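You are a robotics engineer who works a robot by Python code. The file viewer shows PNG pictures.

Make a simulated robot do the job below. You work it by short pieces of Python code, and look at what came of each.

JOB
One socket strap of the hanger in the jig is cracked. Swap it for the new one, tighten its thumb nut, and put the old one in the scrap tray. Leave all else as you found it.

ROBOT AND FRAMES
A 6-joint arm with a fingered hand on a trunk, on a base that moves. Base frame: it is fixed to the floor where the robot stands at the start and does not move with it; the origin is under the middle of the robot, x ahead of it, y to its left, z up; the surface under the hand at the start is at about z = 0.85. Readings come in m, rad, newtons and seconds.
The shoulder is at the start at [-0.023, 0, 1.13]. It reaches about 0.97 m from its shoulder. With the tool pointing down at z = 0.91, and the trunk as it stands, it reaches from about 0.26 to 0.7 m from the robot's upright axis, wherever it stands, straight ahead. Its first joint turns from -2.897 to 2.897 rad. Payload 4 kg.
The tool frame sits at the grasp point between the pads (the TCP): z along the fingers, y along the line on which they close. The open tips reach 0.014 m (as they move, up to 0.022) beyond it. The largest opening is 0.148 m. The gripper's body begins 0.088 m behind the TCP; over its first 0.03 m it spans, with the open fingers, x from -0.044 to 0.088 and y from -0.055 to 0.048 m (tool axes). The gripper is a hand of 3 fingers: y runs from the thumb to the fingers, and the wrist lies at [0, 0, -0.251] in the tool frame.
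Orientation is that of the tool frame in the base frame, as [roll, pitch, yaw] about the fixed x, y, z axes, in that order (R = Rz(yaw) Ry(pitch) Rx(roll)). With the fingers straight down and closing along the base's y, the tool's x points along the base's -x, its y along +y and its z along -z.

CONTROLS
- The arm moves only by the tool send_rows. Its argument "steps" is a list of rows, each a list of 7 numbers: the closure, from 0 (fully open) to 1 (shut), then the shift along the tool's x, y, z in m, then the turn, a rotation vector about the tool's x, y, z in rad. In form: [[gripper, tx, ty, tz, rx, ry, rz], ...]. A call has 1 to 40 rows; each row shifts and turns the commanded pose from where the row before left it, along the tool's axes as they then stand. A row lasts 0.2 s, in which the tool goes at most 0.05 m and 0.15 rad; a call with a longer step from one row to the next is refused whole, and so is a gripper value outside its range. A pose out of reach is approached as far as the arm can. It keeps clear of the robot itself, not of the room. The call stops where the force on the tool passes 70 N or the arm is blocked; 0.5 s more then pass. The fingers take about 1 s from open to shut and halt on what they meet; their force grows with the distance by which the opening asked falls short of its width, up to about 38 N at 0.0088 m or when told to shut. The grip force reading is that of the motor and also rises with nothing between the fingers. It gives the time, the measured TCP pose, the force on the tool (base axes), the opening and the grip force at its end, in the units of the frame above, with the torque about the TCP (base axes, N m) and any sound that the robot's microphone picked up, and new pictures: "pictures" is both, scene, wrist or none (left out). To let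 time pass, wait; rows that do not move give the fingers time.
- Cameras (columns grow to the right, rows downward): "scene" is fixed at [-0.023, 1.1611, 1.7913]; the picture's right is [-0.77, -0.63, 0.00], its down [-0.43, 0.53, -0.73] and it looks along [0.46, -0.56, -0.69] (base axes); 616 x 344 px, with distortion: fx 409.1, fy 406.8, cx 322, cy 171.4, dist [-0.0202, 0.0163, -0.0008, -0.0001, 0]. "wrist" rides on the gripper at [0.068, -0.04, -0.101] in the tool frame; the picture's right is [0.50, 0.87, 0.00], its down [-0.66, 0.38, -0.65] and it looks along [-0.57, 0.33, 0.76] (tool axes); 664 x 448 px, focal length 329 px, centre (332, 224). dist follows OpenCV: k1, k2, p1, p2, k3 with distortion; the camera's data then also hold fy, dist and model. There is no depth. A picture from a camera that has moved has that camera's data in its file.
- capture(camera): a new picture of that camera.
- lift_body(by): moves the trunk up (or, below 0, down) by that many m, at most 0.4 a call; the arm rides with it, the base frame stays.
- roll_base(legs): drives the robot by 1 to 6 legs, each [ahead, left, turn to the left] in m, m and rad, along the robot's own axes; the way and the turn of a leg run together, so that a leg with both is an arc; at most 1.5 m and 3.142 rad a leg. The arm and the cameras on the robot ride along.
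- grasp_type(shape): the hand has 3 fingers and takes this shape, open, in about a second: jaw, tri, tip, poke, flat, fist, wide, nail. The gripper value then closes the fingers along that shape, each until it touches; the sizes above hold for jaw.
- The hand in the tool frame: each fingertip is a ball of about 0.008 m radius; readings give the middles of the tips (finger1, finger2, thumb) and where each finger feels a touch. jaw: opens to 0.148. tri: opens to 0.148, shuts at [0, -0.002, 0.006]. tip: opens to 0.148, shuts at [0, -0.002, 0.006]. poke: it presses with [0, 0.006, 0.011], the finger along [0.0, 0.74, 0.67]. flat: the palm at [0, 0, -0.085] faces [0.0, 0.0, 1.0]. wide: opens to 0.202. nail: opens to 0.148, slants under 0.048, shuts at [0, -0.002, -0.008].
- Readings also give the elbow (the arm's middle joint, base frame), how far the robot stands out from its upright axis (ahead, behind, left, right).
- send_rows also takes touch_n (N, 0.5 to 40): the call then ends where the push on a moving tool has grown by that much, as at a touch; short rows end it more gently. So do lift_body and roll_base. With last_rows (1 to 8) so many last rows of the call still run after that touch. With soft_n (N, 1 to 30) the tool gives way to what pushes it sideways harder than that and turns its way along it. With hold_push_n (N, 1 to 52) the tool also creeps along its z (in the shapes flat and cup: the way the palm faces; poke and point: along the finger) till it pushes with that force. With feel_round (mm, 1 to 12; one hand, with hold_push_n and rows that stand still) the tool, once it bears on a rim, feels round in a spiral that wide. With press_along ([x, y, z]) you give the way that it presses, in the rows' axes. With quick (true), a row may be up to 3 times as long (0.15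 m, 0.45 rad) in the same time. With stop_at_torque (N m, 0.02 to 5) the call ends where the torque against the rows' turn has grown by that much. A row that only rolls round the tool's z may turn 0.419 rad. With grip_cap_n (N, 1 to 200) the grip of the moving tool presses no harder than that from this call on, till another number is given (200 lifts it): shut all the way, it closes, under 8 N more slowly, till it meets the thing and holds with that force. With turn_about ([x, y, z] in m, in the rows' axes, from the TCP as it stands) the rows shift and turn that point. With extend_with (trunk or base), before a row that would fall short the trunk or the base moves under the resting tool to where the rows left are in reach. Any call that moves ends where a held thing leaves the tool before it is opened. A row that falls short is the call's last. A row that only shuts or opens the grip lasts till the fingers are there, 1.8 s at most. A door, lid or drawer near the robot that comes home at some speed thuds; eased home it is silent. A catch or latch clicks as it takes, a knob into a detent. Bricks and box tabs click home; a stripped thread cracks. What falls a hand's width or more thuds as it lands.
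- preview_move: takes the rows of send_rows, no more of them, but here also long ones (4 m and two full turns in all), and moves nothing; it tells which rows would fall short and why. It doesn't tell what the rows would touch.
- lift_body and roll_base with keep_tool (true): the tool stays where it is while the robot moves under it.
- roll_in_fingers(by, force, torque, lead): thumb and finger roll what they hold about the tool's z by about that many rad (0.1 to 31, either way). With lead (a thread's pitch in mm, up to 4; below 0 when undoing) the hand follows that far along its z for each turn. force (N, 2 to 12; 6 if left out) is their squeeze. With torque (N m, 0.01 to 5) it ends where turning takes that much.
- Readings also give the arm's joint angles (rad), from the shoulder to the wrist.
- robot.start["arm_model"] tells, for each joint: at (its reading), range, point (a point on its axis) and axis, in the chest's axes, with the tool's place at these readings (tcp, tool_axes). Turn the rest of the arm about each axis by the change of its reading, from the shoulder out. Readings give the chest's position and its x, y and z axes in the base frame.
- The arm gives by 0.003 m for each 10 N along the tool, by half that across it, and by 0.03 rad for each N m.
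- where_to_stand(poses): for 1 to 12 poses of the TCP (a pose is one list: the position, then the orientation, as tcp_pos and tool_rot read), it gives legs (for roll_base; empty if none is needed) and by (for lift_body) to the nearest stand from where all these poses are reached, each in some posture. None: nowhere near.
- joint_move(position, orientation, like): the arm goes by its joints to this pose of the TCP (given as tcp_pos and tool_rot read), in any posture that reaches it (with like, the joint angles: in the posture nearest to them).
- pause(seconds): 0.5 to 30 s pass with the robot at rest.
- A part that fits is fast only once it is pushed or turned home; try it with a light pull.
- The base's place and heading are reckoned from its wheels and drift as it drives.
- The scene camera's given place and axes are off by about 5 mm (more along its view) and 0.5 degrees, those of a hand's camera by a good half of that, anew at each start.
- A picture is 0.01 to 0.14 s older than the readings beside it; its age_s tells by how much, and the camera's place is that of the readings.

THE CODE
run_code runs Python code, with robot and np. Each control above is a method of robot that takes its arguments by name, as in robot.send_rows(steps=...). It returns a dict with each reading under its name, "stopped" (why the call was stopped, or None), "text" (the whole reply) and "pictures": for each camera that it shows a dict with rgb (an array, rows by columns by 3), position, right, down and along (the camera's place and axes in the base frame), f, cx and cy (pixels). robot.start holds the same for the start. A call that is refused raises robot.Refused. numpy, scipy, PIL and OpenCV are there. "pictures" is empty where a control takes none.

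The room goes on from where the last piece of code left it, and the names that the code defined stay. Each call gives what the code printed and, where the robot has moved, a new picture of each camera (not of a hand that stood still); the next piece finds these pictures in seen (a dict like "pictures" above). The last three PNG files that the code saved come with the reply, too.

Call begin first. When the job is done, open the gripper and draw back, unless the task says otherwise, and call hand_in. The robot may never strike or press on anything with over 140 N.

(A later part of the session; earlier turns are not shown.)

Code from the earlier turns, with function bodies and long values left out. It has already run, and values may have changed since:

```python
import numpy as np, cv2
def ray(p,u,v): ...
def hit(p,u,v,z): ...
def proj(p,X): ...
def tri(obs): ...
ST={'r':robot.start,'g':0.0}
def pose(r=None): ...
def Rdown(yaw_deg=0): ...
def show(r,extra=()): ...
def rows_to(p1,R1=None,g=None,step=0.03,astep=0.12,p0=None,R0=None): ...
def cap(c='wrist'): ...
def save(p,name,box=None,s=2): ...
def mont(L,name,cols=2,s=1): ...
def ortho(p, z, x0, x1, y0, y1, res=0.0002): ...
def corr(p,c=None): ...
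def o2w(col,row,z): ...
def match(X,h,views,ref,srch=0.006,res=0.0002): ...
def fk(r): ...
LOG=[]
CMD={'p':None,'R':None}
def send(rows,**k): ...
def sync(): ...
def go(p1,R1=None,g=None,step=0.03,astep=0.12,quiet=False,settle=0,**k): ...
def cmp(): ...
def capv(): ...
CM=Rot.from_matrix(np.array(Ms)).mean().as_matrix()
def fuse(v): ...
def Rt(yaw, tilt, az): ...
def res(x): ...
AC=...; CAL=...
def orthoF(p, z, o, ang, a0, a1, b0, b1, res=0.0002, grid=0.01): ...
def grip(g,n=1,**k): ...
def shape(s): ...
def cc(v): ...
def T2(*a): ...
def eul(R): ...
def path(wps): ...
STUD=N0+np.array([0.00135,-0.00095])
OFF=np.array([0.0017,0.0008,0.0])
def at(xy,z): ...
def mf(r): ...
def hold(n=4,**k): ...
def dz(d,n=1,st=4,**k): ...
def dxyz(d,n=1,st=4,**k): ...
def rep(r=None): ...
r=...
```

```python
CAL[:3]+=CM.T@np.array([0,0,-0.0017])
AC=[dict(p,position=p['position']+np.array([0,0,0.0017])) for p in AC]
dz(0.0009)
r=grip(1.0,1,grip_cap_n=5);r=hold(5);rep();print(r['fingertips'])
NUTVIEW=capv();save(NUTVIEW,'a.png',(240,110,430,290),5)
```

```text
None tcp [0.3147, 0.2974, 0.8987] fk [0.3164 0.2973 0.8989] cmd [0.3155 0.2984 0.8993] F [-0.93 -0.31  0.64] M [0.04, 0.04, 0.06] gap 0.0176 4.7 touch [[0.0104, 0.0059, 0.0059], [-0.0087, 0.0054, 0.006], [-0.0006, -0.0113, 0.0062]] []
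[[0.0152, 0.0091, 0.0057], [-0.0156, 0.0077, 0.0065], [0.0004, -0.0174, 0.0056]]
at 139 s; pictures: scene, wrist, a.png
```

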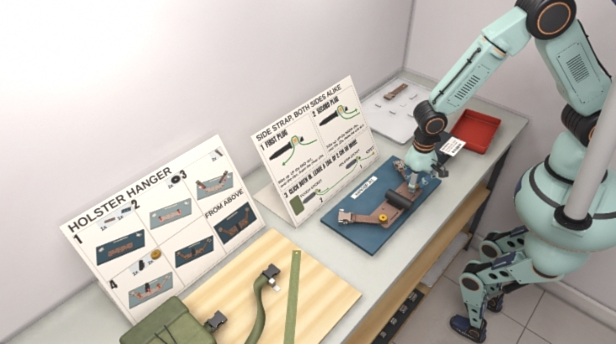

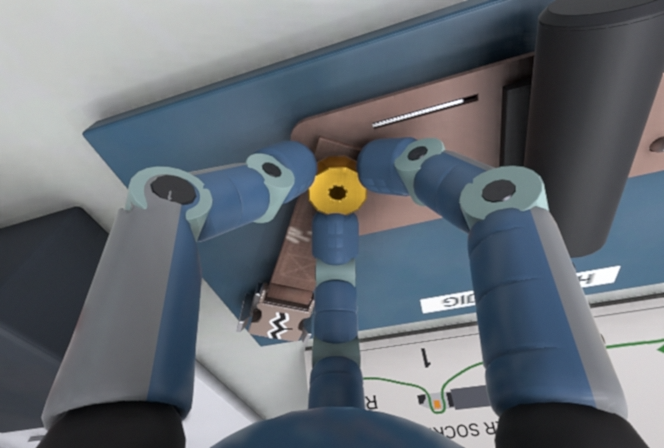

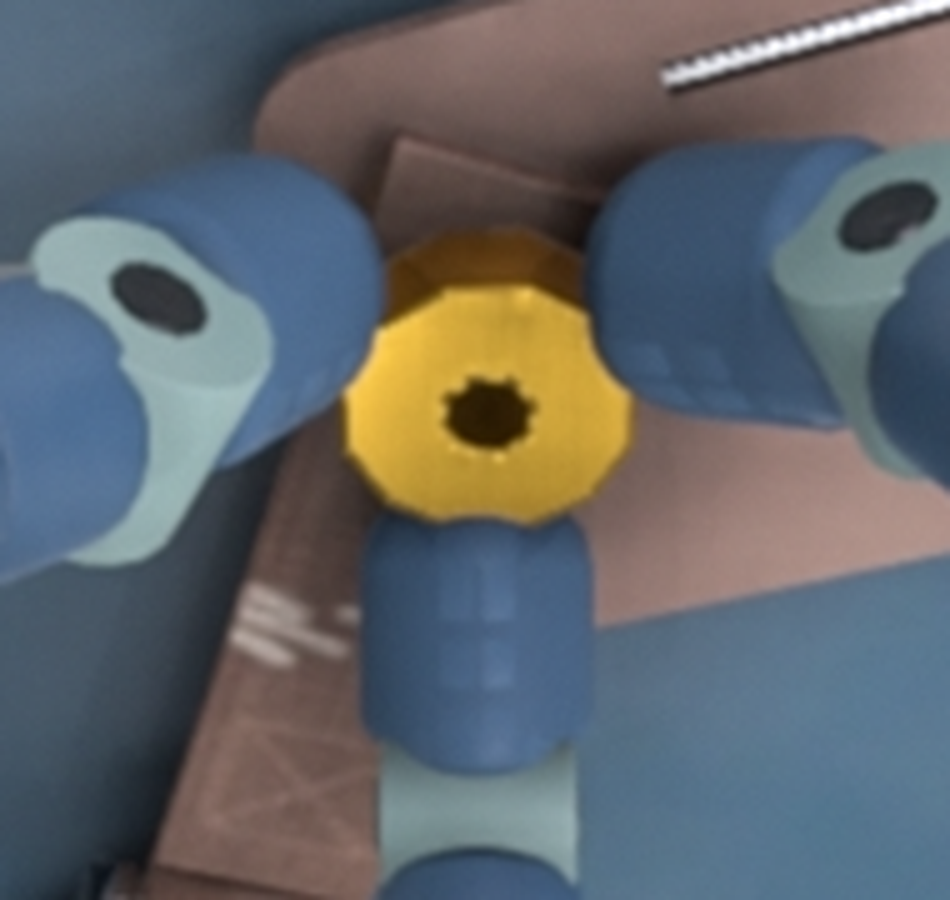

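```python
r=grip(0.84,4,grip_cap_n=200);rep()
def roll(**k):
    r=robot.roll_in_fingers(**k);ST['r']=r;print(r['text']);return r
r=roll(by=-6.28,force=8,lead=-0.8)
v=capv();save(v,'a.png',(240,110,430,290),5)
```

```text
None tcp [0.3149, 0.2976, 0.8987] fk [0.3168 0.2978 0.8989] cmd [0.3155 0.2984 0.8993] F [-0.1  -0.1   0.67] M [0.03, 0.03, 0.0] gap 0.0225 0.1 touch [[0.0168, 0.0093, 0.0146], None, None] []
time: 182.4
tcp_pos: [0.3084, 0.3043, 0.8994]
tool_rot: [3.128, -0.007, -1.068]
wrist_force: [-0.1, 0.6, 0.5]
mean force: [-0.91, 0.49, 1.08]
moment: [-0.02, 0.01, -0.02]
finger_gap: 0.0241
grasp_force: 0.1
shape: tip
fingertips: [[0.0119, 0.015, 0.0037], [-0.0093, 0.004, 0.0033], [-0.0005, -0.02, 0.0061]]
touch: [[0.0127, 0.0069, 0.0049], -, -]
joint angles: [-0.754, 0.489, 0.0, 1.998, -0.164, 0.586, -2.754]
elbow: [0.1703, 0.1416, 1.4225]
trunk travel left (down, up): [-0.279, 0.037]
robot x, y, heading: [0.0009, 0.0014, 0.001]
stands out: [0.404, 0.274, 0.368, 0.26]
chest position: [-0.0522, 0.0001, 1.1347]
chest axes: [[0.9919, 0.0, -0.1271], [0.0, 1.0, 0.0], [0.1271, 0.0, 0.9919]]
fingers rolled: -6.283
strokes: 6
at 182 s; pictures: scene, wrist, a.png
```

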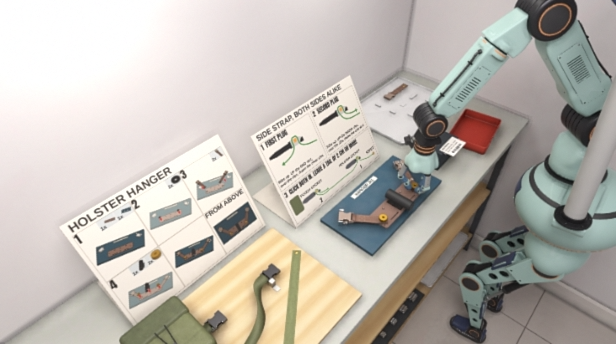

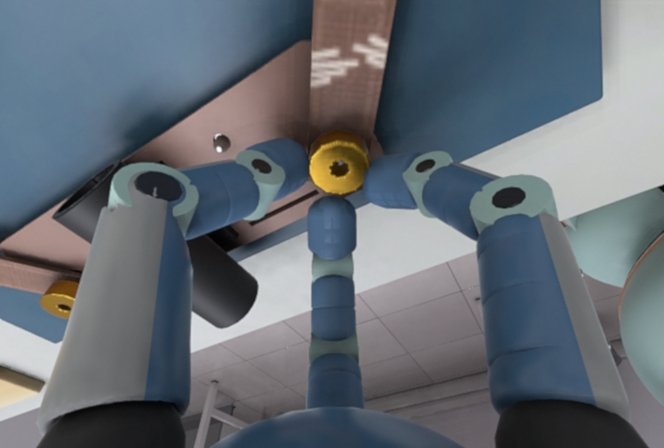

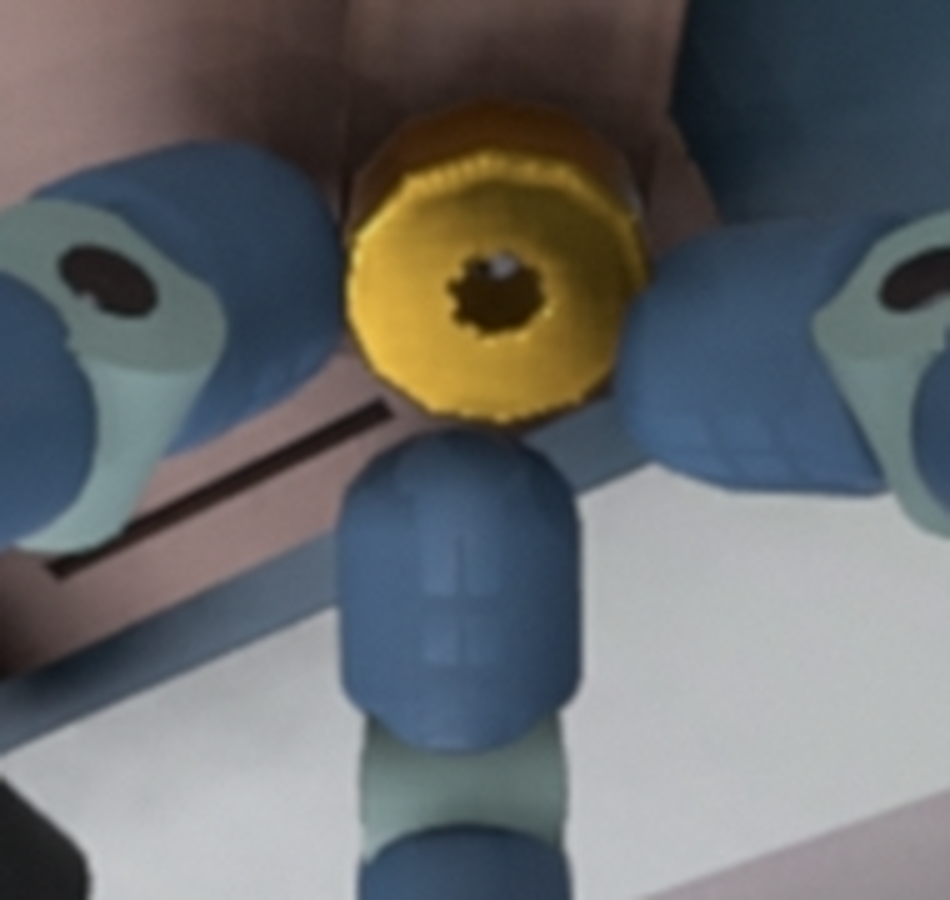

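```python
sync()
A=cc(v)
print(A['tR'].T@(np.r_[STUD,0.8951]-A['tp']))
B=cc(NUTVIEW)
mont([orthoF(B,0.8951,STUD,0,-0.025,0.025,-0.025,0.025,0.0001,0.005),orthoF(A,0.8951,STUD,0,-0.025,0.025,-0.025,0.025,0.0001,0.005)],'a.png',2,1)
mont([orthoF(B,0.8772,STUD,0,-0.05,0.07,-0.05,0.07,0.0002),orthoF(A,0.8772,STUD,0,-0.05,0.07,-0.05,0.07,0.0002)],'b.png',2,1)
```

```text
[ 0.0082 -0.0037  0.0036]
at 182 s; pictures: a.png, b.png
```

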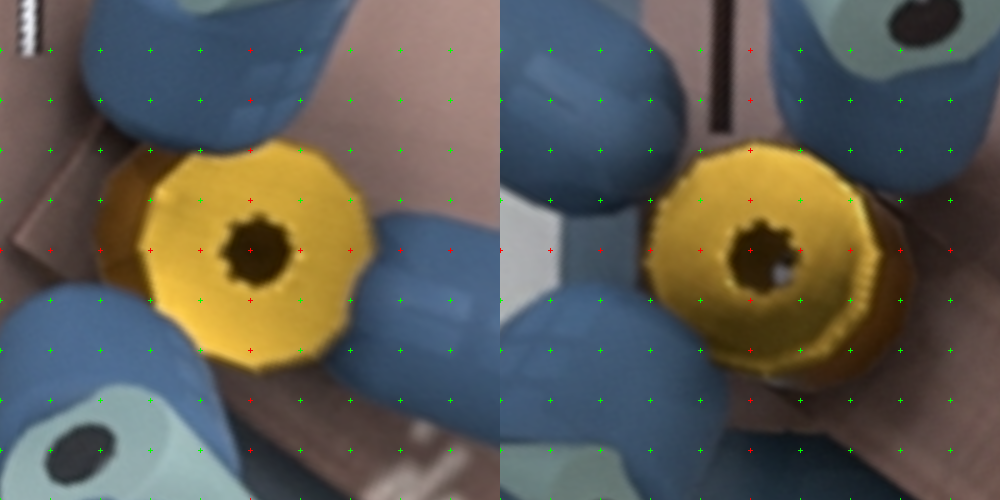

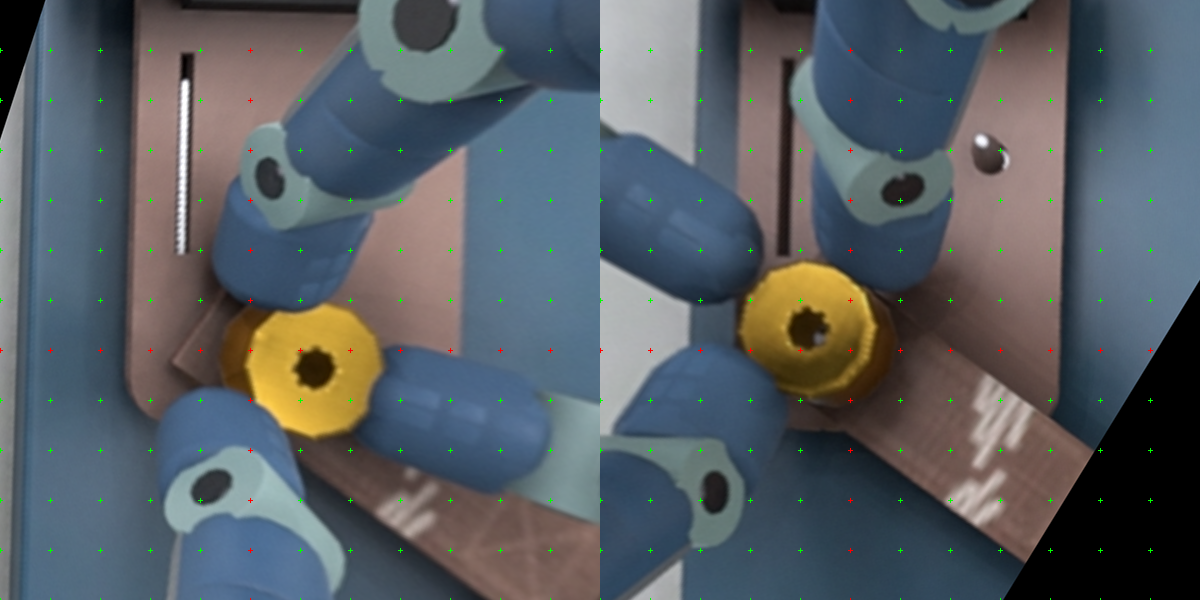

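```python
r=grip(0.68,5);rep();print(r['fingertips'])
dz(0.025,n=4);rep()
OFF=np.zeros(3)
X=[]
for yaw in (102,12,-78,-168):
    go(at(STUD,0.925),Rdown(yaw),astep=0.14,settle=3,quiet=True);cmp();X.append(capv())
mont([orthoF(cc(x),0.8951,STUD,0,-0.02,0.02,-0.02,0.02,0.0001,0.005) for x in X]+[orthoF(cc(x),0.8835,STUD,0,-0.04,0.04,-0.04,0.04,0.0002,0.01) for x in X],'a.png',4,1)
```

```text
None tcp [0.3086, 0.3043, 0.8992] fk [0.3082 0.3046 0.8996] cmd [0.3084 0.3043 0.8994] F [-0.02  0.09  0.11] M [0.01, -0.02, 0.01] gap 0.0476 0.0 touch None []
[[0.0272, 0.0162, 0.006], [-0.028, 0.0153, 0.0066], [0.0003, -0.0309, 0.0056]]
None tcp [0.3073, 0.305, 0.9242] fk [0.3077 0.3042 0.924 ] cmd [0.3086 0.3046 0.9244] F [ 0.14 -0.17 -0.1 ] M [-0.01, 0.01, -0.03] gap 0.0476 0.1 touch None []
meas-cmd [-1.9684 -0.0777 -0.2   ] [ 0.0828 -0.3989 -9.6432]  fk-cmd [-0.7866  0.2128  0.342 ] [  0.7924  -0.7354 -11.2005]
meas-cmd [-1.4684  0.3223  1.    ] [-1.1499 -2.2835 -6.8484]  fk-cmd [-0.5624 -0.7618  0.7797] [-1.4775 -3.3728 -5.516 ]
meas-cmd [ 1.0316 -0.4777  0.3   ] [ 1.3044 -1.3547 -7.2366]  fk-cmd [ 0.0371 -0.073   0.6881] [ 2.1446  1.2796 -5.8228]
meas-cmd [-1.4684  0.1223 -0.6   ] [ 3.5169  0.7339 -7.4395]  fk-cmd [-0.8669 -0.6601 -0.2285] [ 2.4813  1.602  -5.6958]
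at 196 s; pictures: scene, wrist, a.png
```

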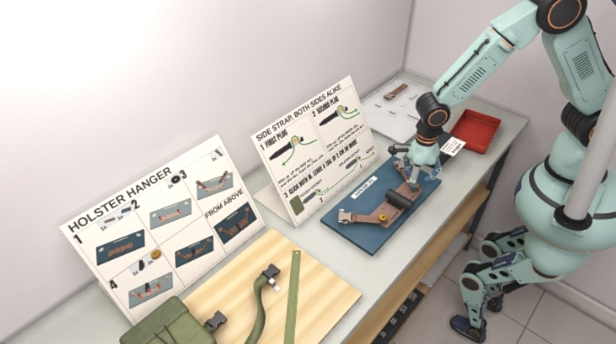

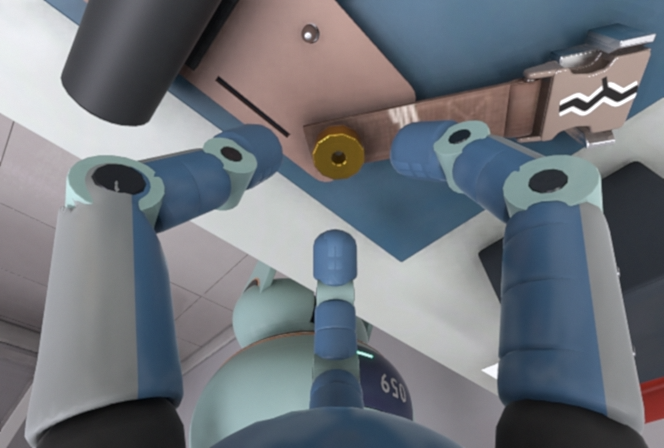

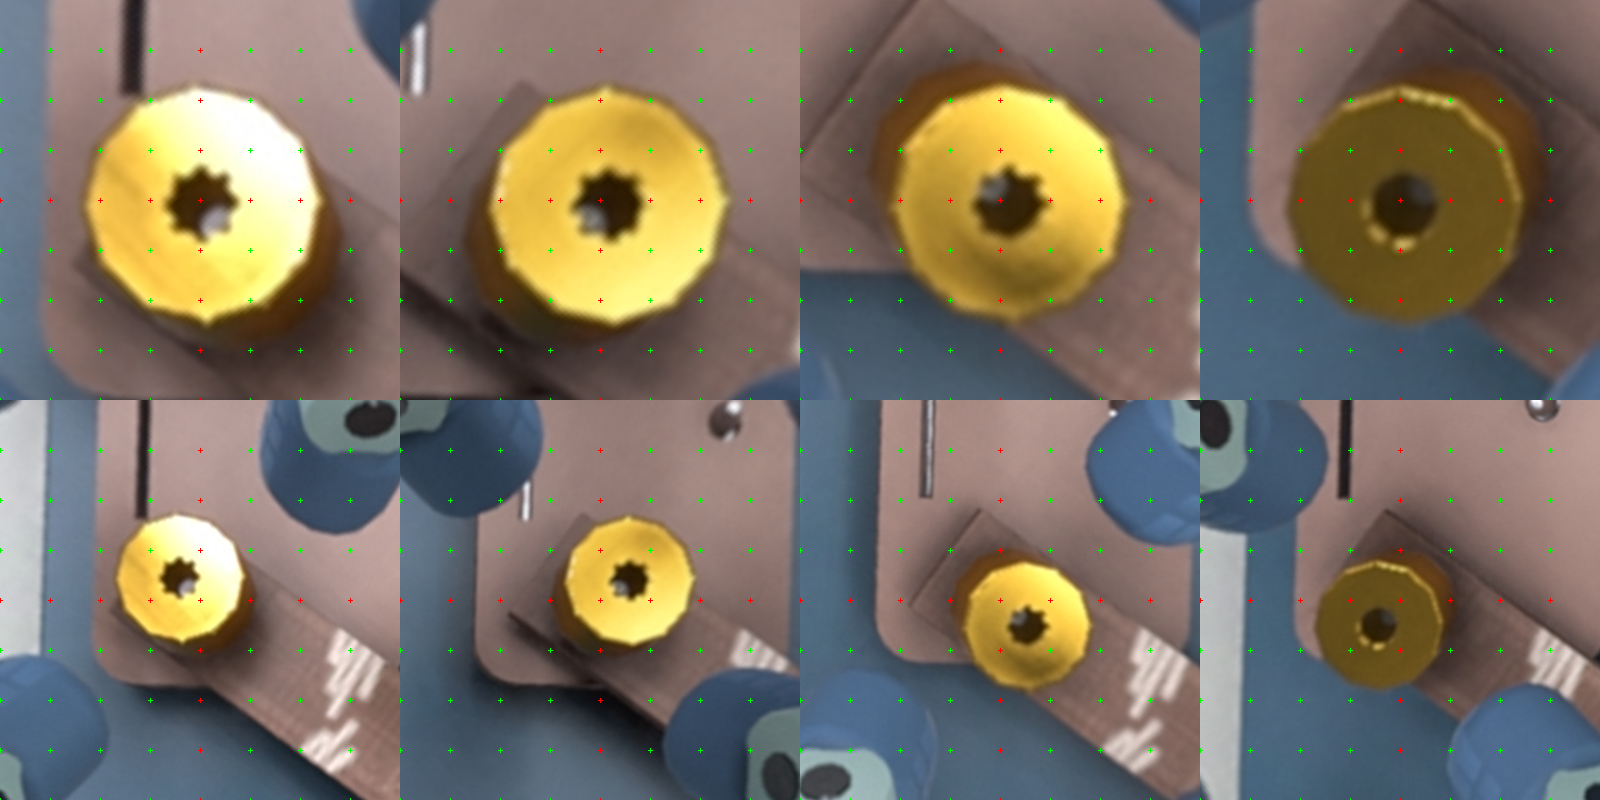

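```python
STUD=STUD+np.array([0.0004,-0.0003]);print(STUD)
OFF=np.array([0.0008,0.0003,-0.0002])
go(at(STUD,0.915),Rdown(-193),g=0.77,quiet=True)
go(at(STUD,0.8997),Rdown(-193),step=0.003,settle=4,quiet=True);rep()
r=grip(1.0,1,grip_cap_n=5);r=hold(5);rep();print(r['fingertips'])
r=hold(5,grip_cap_n=20);rep();print(r['fingertips'])
v0=capv()
def turn(a,n=1,rise=0,st=3,**k):
    return send([[ST['g'],0,0,-rise/n,0,0,a/n]]*n+[[ST['g'],0,0,0,0,0,0]]*st,**k)
vs=[v0]
for i in range(3):
    r=turn(-0.08,2);rep();vs.append(capv())
mont([x['rgb'][120:270,260:410] for x in vs],'a.png',4,2.6)
```

```text
[0.3153 0.2979]
None tcp [0.3155, 0.2995, 0.8998] fk [0.3159 0.2993 0.8995] cmd [0.3161 0.2982 0.8995] F [ 0.09  0.26 -0.14] M [0.0, -0.01, 0.01] gap 0.034 0.1 touch None []
None tcp [0.3156, 0.2995, 0.8996] fk [0.3159 0.2993 0.8995] cmd [0.3161 0.2982 0.8995] F [-0.01 -0.2   0.12] M [-0.04, 0.03, 0.02] gap 0.0193 5.1 touch [[0.0097, 0.0067, 0.0063], [-0.0111, 0.0047, 0.0058], [-0.001, -0.0098, 0.0052]] []
[[0.015, 0.0089, 0.0064], [-0.0161, 0.0087, 0.0057], [-0.0001, -0.0159, 0.0051]]
None tcp [0.3157, 0.2997, 0.8993] fk [0.3162 0.2996 0.8994] cmd [0.3161 0.2982 0.8995] F [ 0.31  0.15 -0.2 ] M [-0.02, -0.02, 0.03] gap 0.0185 20.4 touch [[0.0099, 0.0069, 0.0061], [-0.0114, 0.0056, 0.0049], [-0.0009, -0.0102, 0.0054]] []
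[[0.0136, 0.0072, 0.0059], [-0.0156, 0.0089, 0.0058], [0.0005, -0.0153, 0.0047]]
None tcp [0.3157, 0.2994, 0.8994] fk [0.3154 0.299  0.899 ] cmd [0.3161 0.2982 0.8995] F [1.5  0.78 0.09] M [0.01, -0.01, 0.0] gap 0.0186 19.5 touch [[0.0076, 0.0074, 0.0065], [-0.0122, 0.0047, 0.0045], [-0.0008, -0.0094, 0.005]] []
None tcp [0.316, 0.2993, 0.8993] fk [0.3164 0.2994 0.8993] cmd [0.3161 0.2982 0.8995] F [2.38 1.21 0.23] M [0.0, 0.0, -0.1] gap 0.0191 19.8 touch [[0.0079, 0.0069, 0.0057], [-0.0118, 0.0055, 0.0047], [-0.0014, -0.0102, 0.0046]] []
None tcp [0.3149, 0.2991, 0.9] fk [0.3162 0.2989 0.8995] cmd [0.3161 0.2982 0.8995] F [4.14 3.21 0.11] M [0.02, -0.04, -0.13] gap 0.0195 20.0 touch [[0.0078, 0.0072, 0.0054], [-0.012, 0.006, 0.005], [-0.0024, -0.0109, 0.005]] []
at 208 s; pictures: scene, wrist, a.png
```

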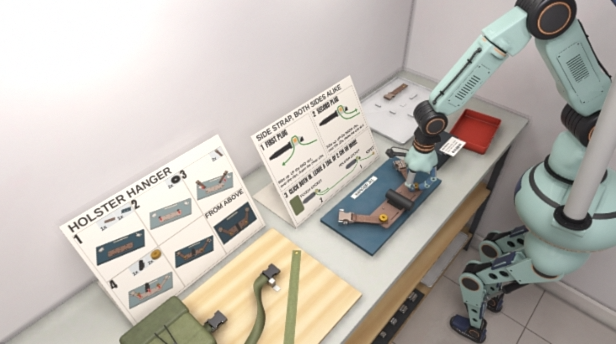

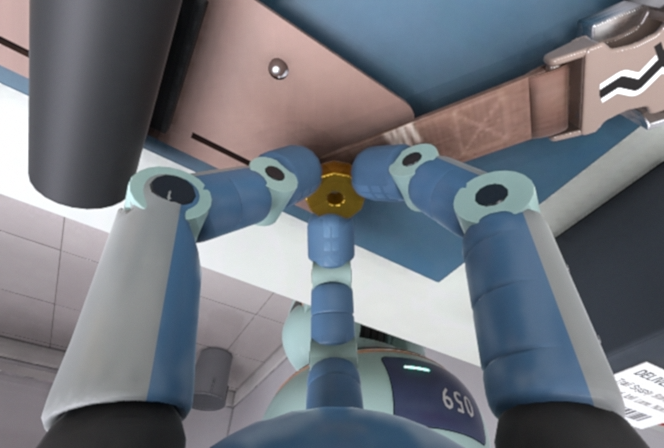

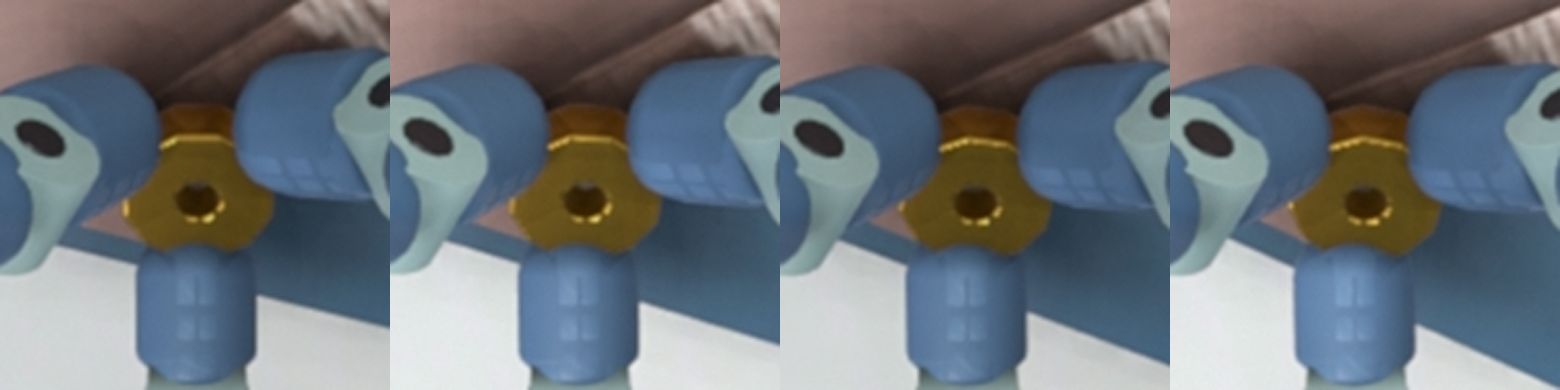

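```python
r=hold(4,grip_cap_n=32);rep();vs=[capv()]
for i in range(7):
    r=turn(-0.08,2);rep();vs.append(capv())
    if np.linalg.norm(mf(r))>18:break
mont([orthoF(cc(x),0.8951,STUD,0,-0.02,0.02,-0.02,0.02,0.0001,0.005) for x in vs],'a.png',4,1)
```

```text
None tcp [0.3149, 0.2994, 0.8995] fk [0.3162 0.299  0.8988] cmd [0.3161 0.2982 0.8995] F [4.2  3.71 0.11] M [-0.01, -0.02, -0.25] gap 0.0198 31.8 touch [[0.0083, 0.0056, 0.0052], [-0.0125, 0.0065, 0.0042], [-0.0006, -0.0099, 0.0042]] []
None tcp [0.3167, 0.2985, 0.8974] fk [0.317  0.2994 0.8992] cmd [0.3161 0.2982 0.8995] F [4.2  3.33 0.25] M [-0.05, -0.04, -0.32] gap 0.0198 31.7 touch [[0.0076, 0.0071, 0.0046], [-0.013, 0.0062, 0.0053], [-0.0018, -0.0096, 0.0033]] []
stopped in row 5: the held thing left the tool; the commanded pose is now the measured one tcp [0.3139, 0.3004, 0.8998] fk [0.3147 0.3014 0.9002] cmd [0.3161 0.2982 0.8995] F [-6.41  8.67 -0.24] M [0.03, 0.01, 0.02] gap 0.0 32.1 touch None []
None tcp [0.3124, 0.3002, 0.8992] fk [0.3129 0.2998 0.8995] cmd [0.3161 0.2982 0.8995] F [-0.32  1.2   0.1 ] M [0.02, 0.02, -0.02] gap 0.0 32.5 touch None []
None tcp [0.3116, 0.3034, 0.899] fk [0.3117 0.3043 0.8991] cmd [0.3161 0.2982 0.8995] F [-4.59 10.18  0.22] M [0.1, 0.04, 0.04] gap 0.0 31.7 touch [None, None, [0.004, 0.009, 0.0012]] []
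None tcp [0.3112, 0.3053, 0.8988] fk [0.3108 0.304  0.8983] cmd [0.3161 0.2982 0.8995] F [-8.41 13.34  1.78] M [0.1, 0.06, 0.06] gap 0.0 31.9 touch [None, None, [0.004, 0.0092, 0.0005]] []
None tcp [0.3101, 0.3027, 0.8984] fk [0.3107 0.3032 0.8996] cmd [0.3161 0.2982 0.8995] F [-10.78  10.62   0.32] M [0.08, 0.06, 0.03] gap 0.0 32.2 touch [None, None, [0.0042, 0.0102, -0.0001]] []
None tcp [0.3099, 0.3019, 0.8993] fk [0.3092 0.3027 0.8988] cmd [0.3161 0.2982 0.8995] F [-11.88   9.37   0.21] M [0.09, 0.12, -0.03] gap 0.0 32.7 touch [None, None, [0.0038, 0.0094, 0.0007]] []
at 219 s; pictures: scene, wrist, a.png
```

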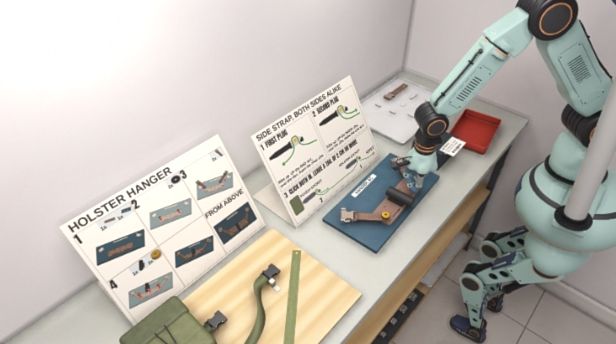

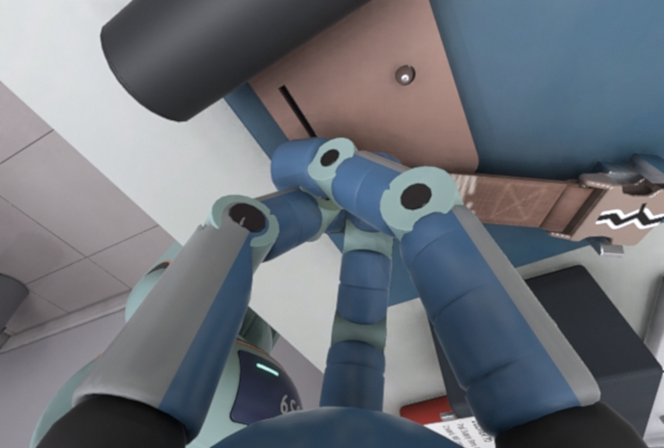

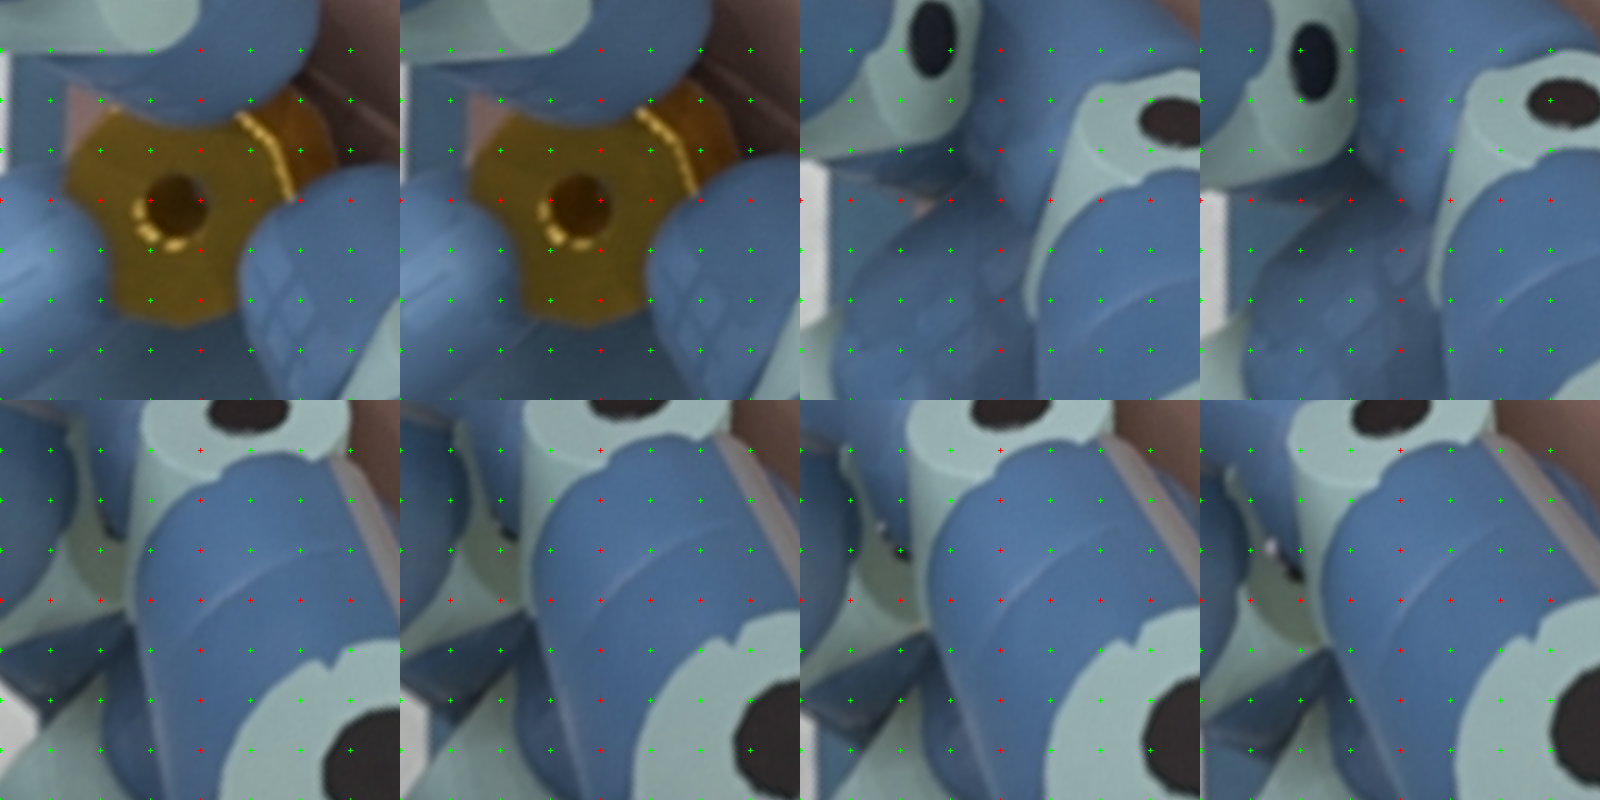

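```python
print(ST['r']['fingertips'])
sync()
r=hold(4,grip_cap_n=3);rep();print(r['fingertips'])
r=grip(0.7,6);rep();print(r['fingertips'])
```

```text
[[0.0029, -0.0192, -0.0016], [0.0196, 0.0038, -0.0079], [0.0004, 0.0087, -0.0018]]
None tcp [0.3116, 0.2993, 0.9007] fk [0.3126 0.3003 0.9003] cmd [0.3099 0.3019 0.8993] F [-8.37  5.28  3.07] M [-0.04, -0.01, -0.03] gap 0.0 3.6 touch None []
[[0.0056, -0.0174, -0.0003], [0.0171, 0.006, -0.0045], [0.0003, 0.0057, 0.0001]]
None tcp [0.3117, 0.2993, 0.9007] fk [0.3121 0.2998 0.9016] cmd [0.3099 0.3019 0.8993] F [0.17 0.65 1.4 ] M [0.0, 0.02, -0.01] gap 0.0442 0.0 touch None []
[[0.0265, 0.0155, 0.006], [-0.0263, 0.0154, 0.0061], [-0.0011, -0.0297, 0.006]]
at 225 s; pictures: scene, wrist
```

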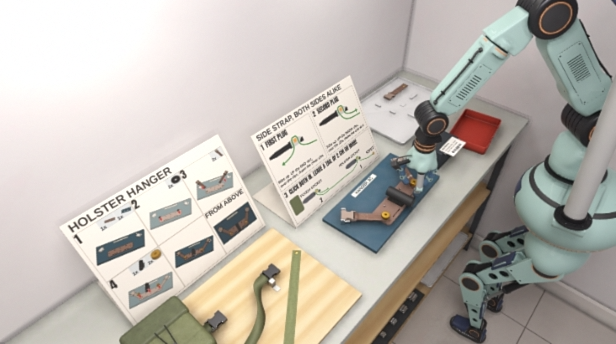

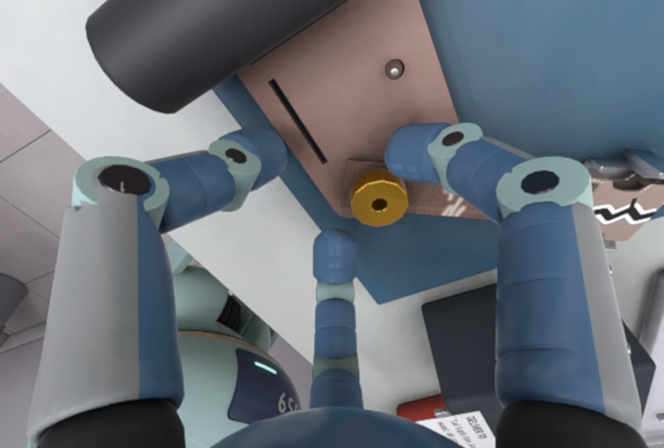

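```python
sync();dz(0.03,n=4);rep()
OFF=np.zeros(3)
X=[]
for yaw in (-150,-60,30):
    go([0.33,0.275,0.96],Rdown(yaw),g=0,astep=0.14,settle=3,quiet=True);cmp();X.append(capv())
mont([orthoF(AC[16],0.8835,STUD,0,-0.06,0.14,-0.12,0.08,0.0003)]+[orthoF(cc(x),0.8835,STUD,0,-0.06,0.14,-0.12,0.08,0.0003) for x in X],'a.png',2,1)
```

```text
None tcp [0.314, 0.2997, 0.9294] fk [0.3136 0.3003 0.9296] cmd [0.3116 0.2993 0.9307] F [-0.29  0.1   0.07] M [-0.02, 0.01, -0.01] gap 0.0442 0.0 touch None []
meas-cmd [ 2.7 -0.6 -0.5] [ 2.8787 -1.8026 -0.5964]  fk-cmd [ 2.5032 -0.2493 -0.7121] [ 3.1993 -1.7534 -0.1706]
meas-cmd [ 3.5  2.  -2.6] [ 5.1278  1.1146 -2.3991]  fk-cmd [ 2.57    0.8633 -0.6564] [ 6.138  -0.3082 -3.8755]
meas-cmd [ 0.9  0.9 -2. ] [ 1.8792 -0.0716 -2.0053]  fk-cmd [ 1.7223  1.5505 -1.1666] [ 2.3258 -0.2984 -2.7948]
at 234 s; pictures: scene, wrist, a.png
```

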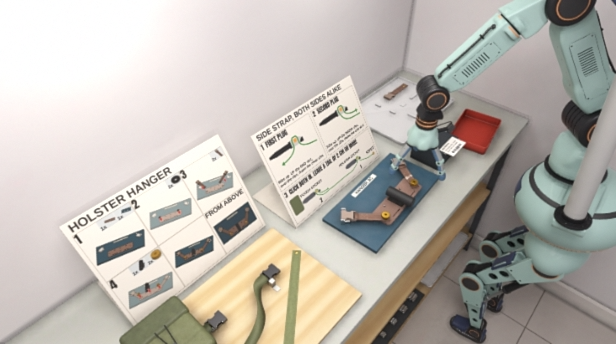

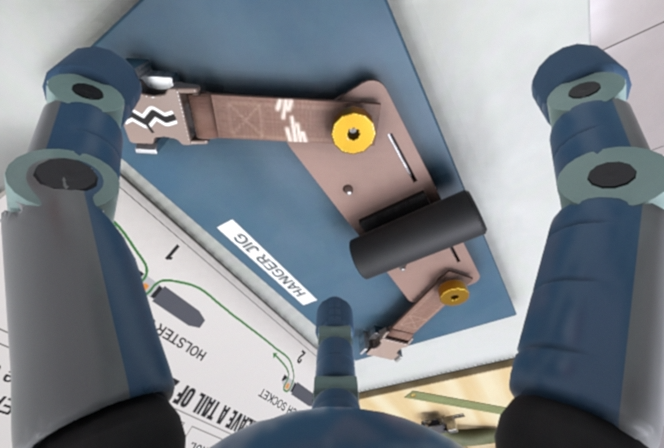

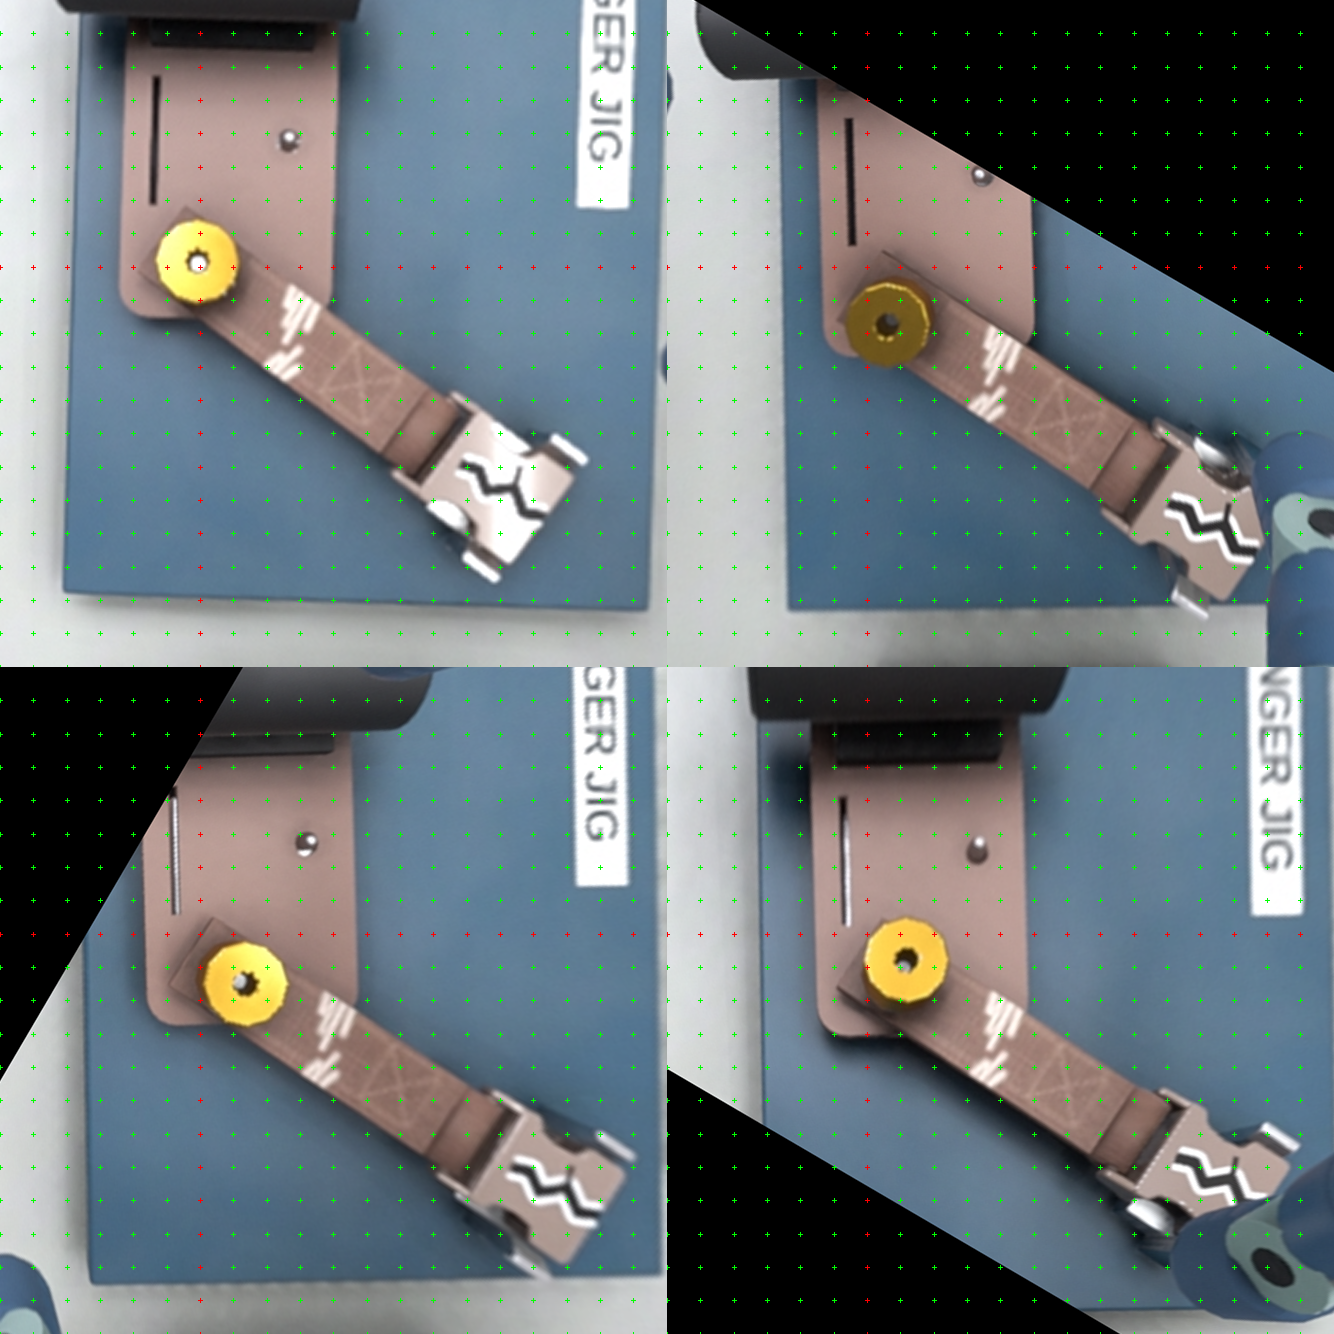

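```python
def find_plane(views,xy,z0,h,zs=np.arange(-0.004,0.0041,0.0002),res=0.0002,mask_r=None):
    best=[]
    for d in zs:
        ims=[cv2.cvtColor(orthoF(p,z0+d,xy,0,-h,h,-h,h,res,0),cv2.COLOR_RGB2GRAY).astype(np.float32) for p in views]
        gs=[np.hypot(cv2.Sobel(cv2.GaussianBlur(i,(0,0),1.5),cv2.CV_32F,1,0),cv2.Sobel(cv2.GaussianBlur(i,(0,0),1.5),cv2.CV_32F,0,1)) for i in ims]
        gs=[(g-g.mean())/g.std() for g in gs];m=np.mean(gs,0);best.append((m**2).mean())
    return z0+zs[np.argmax(best)],max(best)
XC=[cc(x) for x in X]
ST2=STUD+np.array([0.0085,-0.0125])
for nm,views,s,ang in (('before',[AC[i] for i in (5,7,8,10,11)],STUD,-36.7),('now',XC,ST2,-33)):
    e=np.array([np.cos(np.radians(ang)),np.sin(np.radians(ang))])
    print(nm,find_plane(views,s,0.8951,0.013),find_plane(views,s+0.035*e,0.8835,0.011))
mont([orthoF(AC[i],0.8951,STUD,0,-0.02,0.02,-0.02,0.02,0.0001,0.005) for i in (5,8,11)]+[orthoF(x,0.8951,ST2,0,-0.02,0.02,-0.02,0.02,0.0001,0.005) for x in XC],'a.png',3,1.2)
```

```text
before (np.float64(0.8951), np.float32(0.7292898)) (np.float64(0.8835), np.float32(0.962793))
now (np.float64(0.8955), np.float32(0.6612308)) (np.float64(0.8838999999999999), np.float32(0.9391979))
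at 234 s; pictures: a.png
```

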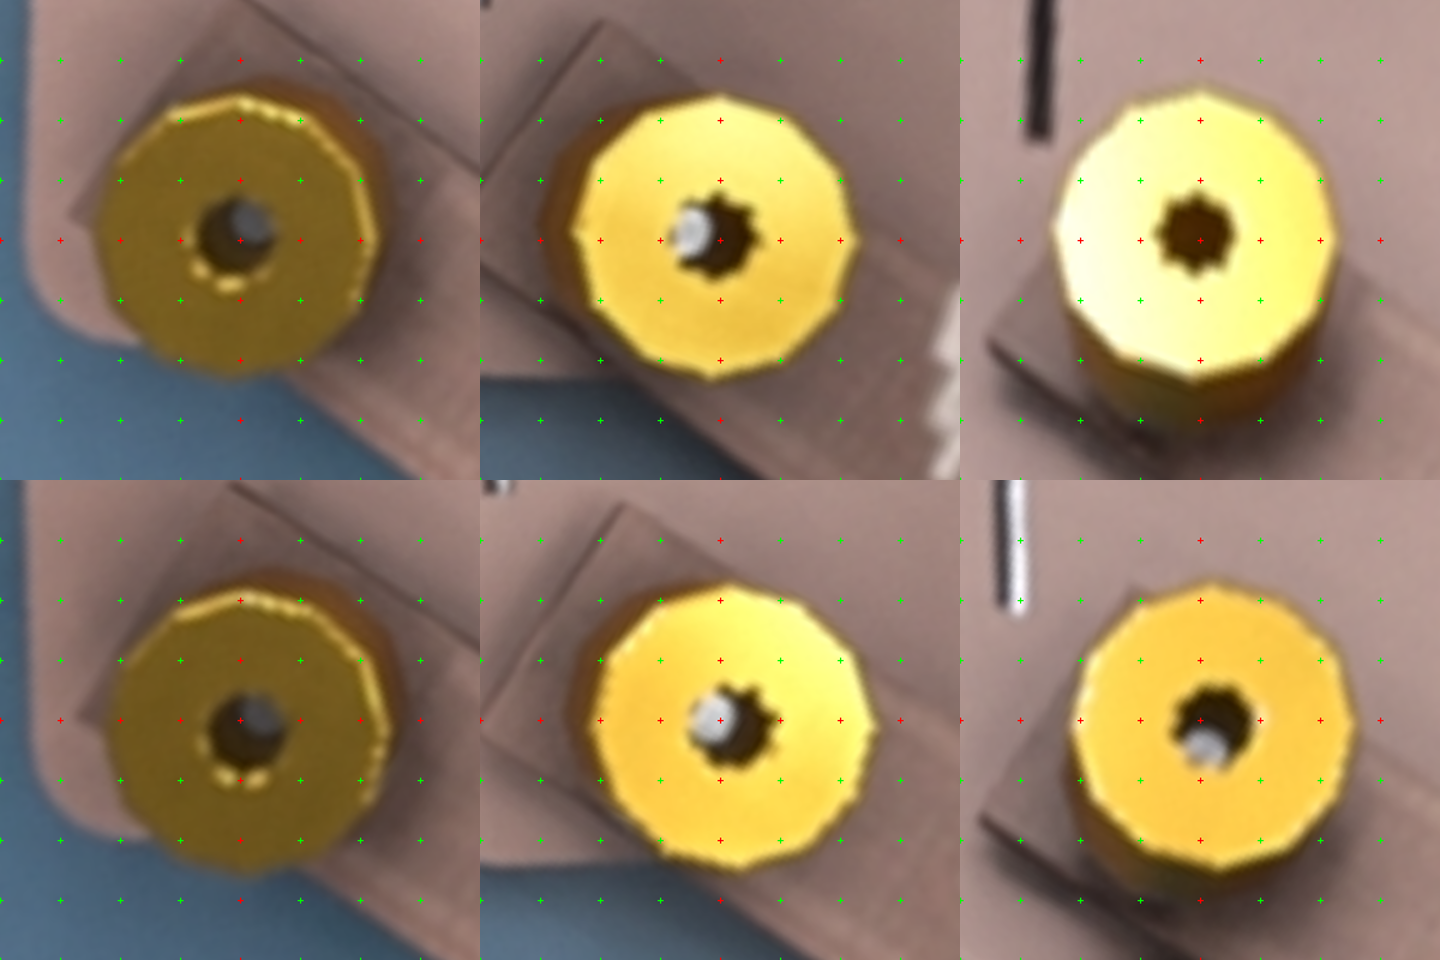

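```python
STUD0=STUD.copy();STUD=ST2+np.array([0.0009,-0.0006]);print(STUD)
def estp(n=4):
    # mean of (fused reading - command) over the last logs
    d=[(np.array(r['tcp_pos'])+fk(r)[0]-np.array([0.0005,0,0.0005]))/2-p for r,p,R in LOG[-n:]]
    return np.mean(d,0)
OFF=-np.array([0.002,0.0008,-0.001])
go(at(STUD,0.95),Rdown(-194),g=0.77,astep=0.14,quiet=True)
for z in (0.925,0.915,0.908): go(at(STUD,z),Rdown(-194),step=0.005,settle=3,quiet=True)
print(estp(3),OFF);OFF=-estp(3)
go(at(STUD,0.9005),Rdown(-194),step=0.003,settle=4,quiet=True);rep()
for i in range(5):
    r=dz(-0.0005);rep()
    if r.get('touch'):break
r=grip(1.0,1,grip_cap_n=4);r=hold(5);rep();print(r['fingertips'])
v0=capv();save(v0,'a.png',(240,110,430,290),5)
```

```text
[0.3247 0.2848]
[0.0029 0.     0.0007] [-0.002  -0.0008  0.001 ]
None tcp [0.3246, 0.2844, 0.899] fk [0.3259 0.2835 0.9005] cmd [0.3217 0.2848 0.8998] F [0.03 0.06 0.04] M [0.03, 0.0, 0.01] gap 0.0348 0.1 touch None []
None tcp [0.3246, 0.2844, 0.899] fk [0.3259 0.2835 0.9005] cmd [0.3217 0.2848 0.8993] F [ 0.14  0.33 -0.47] M [0.01, -0.01, -0.03] gap 0.0348 0.0 touch None []
None tcp [0.3235, 0.2849, 0.9] fk [0.3247 0.285  0.9006] cmd [0.3217 0.2848 0.8988] F [ 0.12 -0.15 -0.04] M [0.03, -0.01, -0.01] gap 0.0348 0.1 touch None []
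None tcp [0.3254, 0.2856, 0.898] fk [0.3251 0.2842 0.8992] cmd [0.3217 0.2848 0.8983] F [-0.31  0.02  0.19] M [0.01, -0.03, -0.03] gap 0.0348 0.0 touch None []
None tcp [0.3263, 0.284, 0.8977] fk [0.3255 0.2846 0.8992] cmd [0.3217 0.2848 0.8978] F [-0.13  0.07 -0.05] M [-0.01, 0.0, 0.03] gap 0.0348 0.1 touch None []
None tcp [0.3263, 0.284, 0.8977] fk [0.3255 0.2846 0.8992] cmd [0.3217 0.2848 0.8973] F [-0.11 -0.1  -0.35] M [0.03, 0.0, 0.0] gap 0.0348 0.1 touch None []
None tcp [0.3263, 0.2841, 0.8976] fk [0.3255 0.2846 0.8992] cmd [0.3217 0.2848 0.8973] F [-0.2  -0.1  -0.06] M [0.01, 0.02, -0.03] gap 0.0206 3.1 touch [[0.0099, 0.0053, 0.0048], [-0.0114, 0.0058, 0.0063], [-0.0008, -0.0105, 0.0064]] []
[[0.0144, 0.009, 0.0058], [-0.0156, 0.0096, 0.0067], [-0.0003, -0.0167, 0.006]]
at 251 s; pictures: scene, wrist, a.png
```

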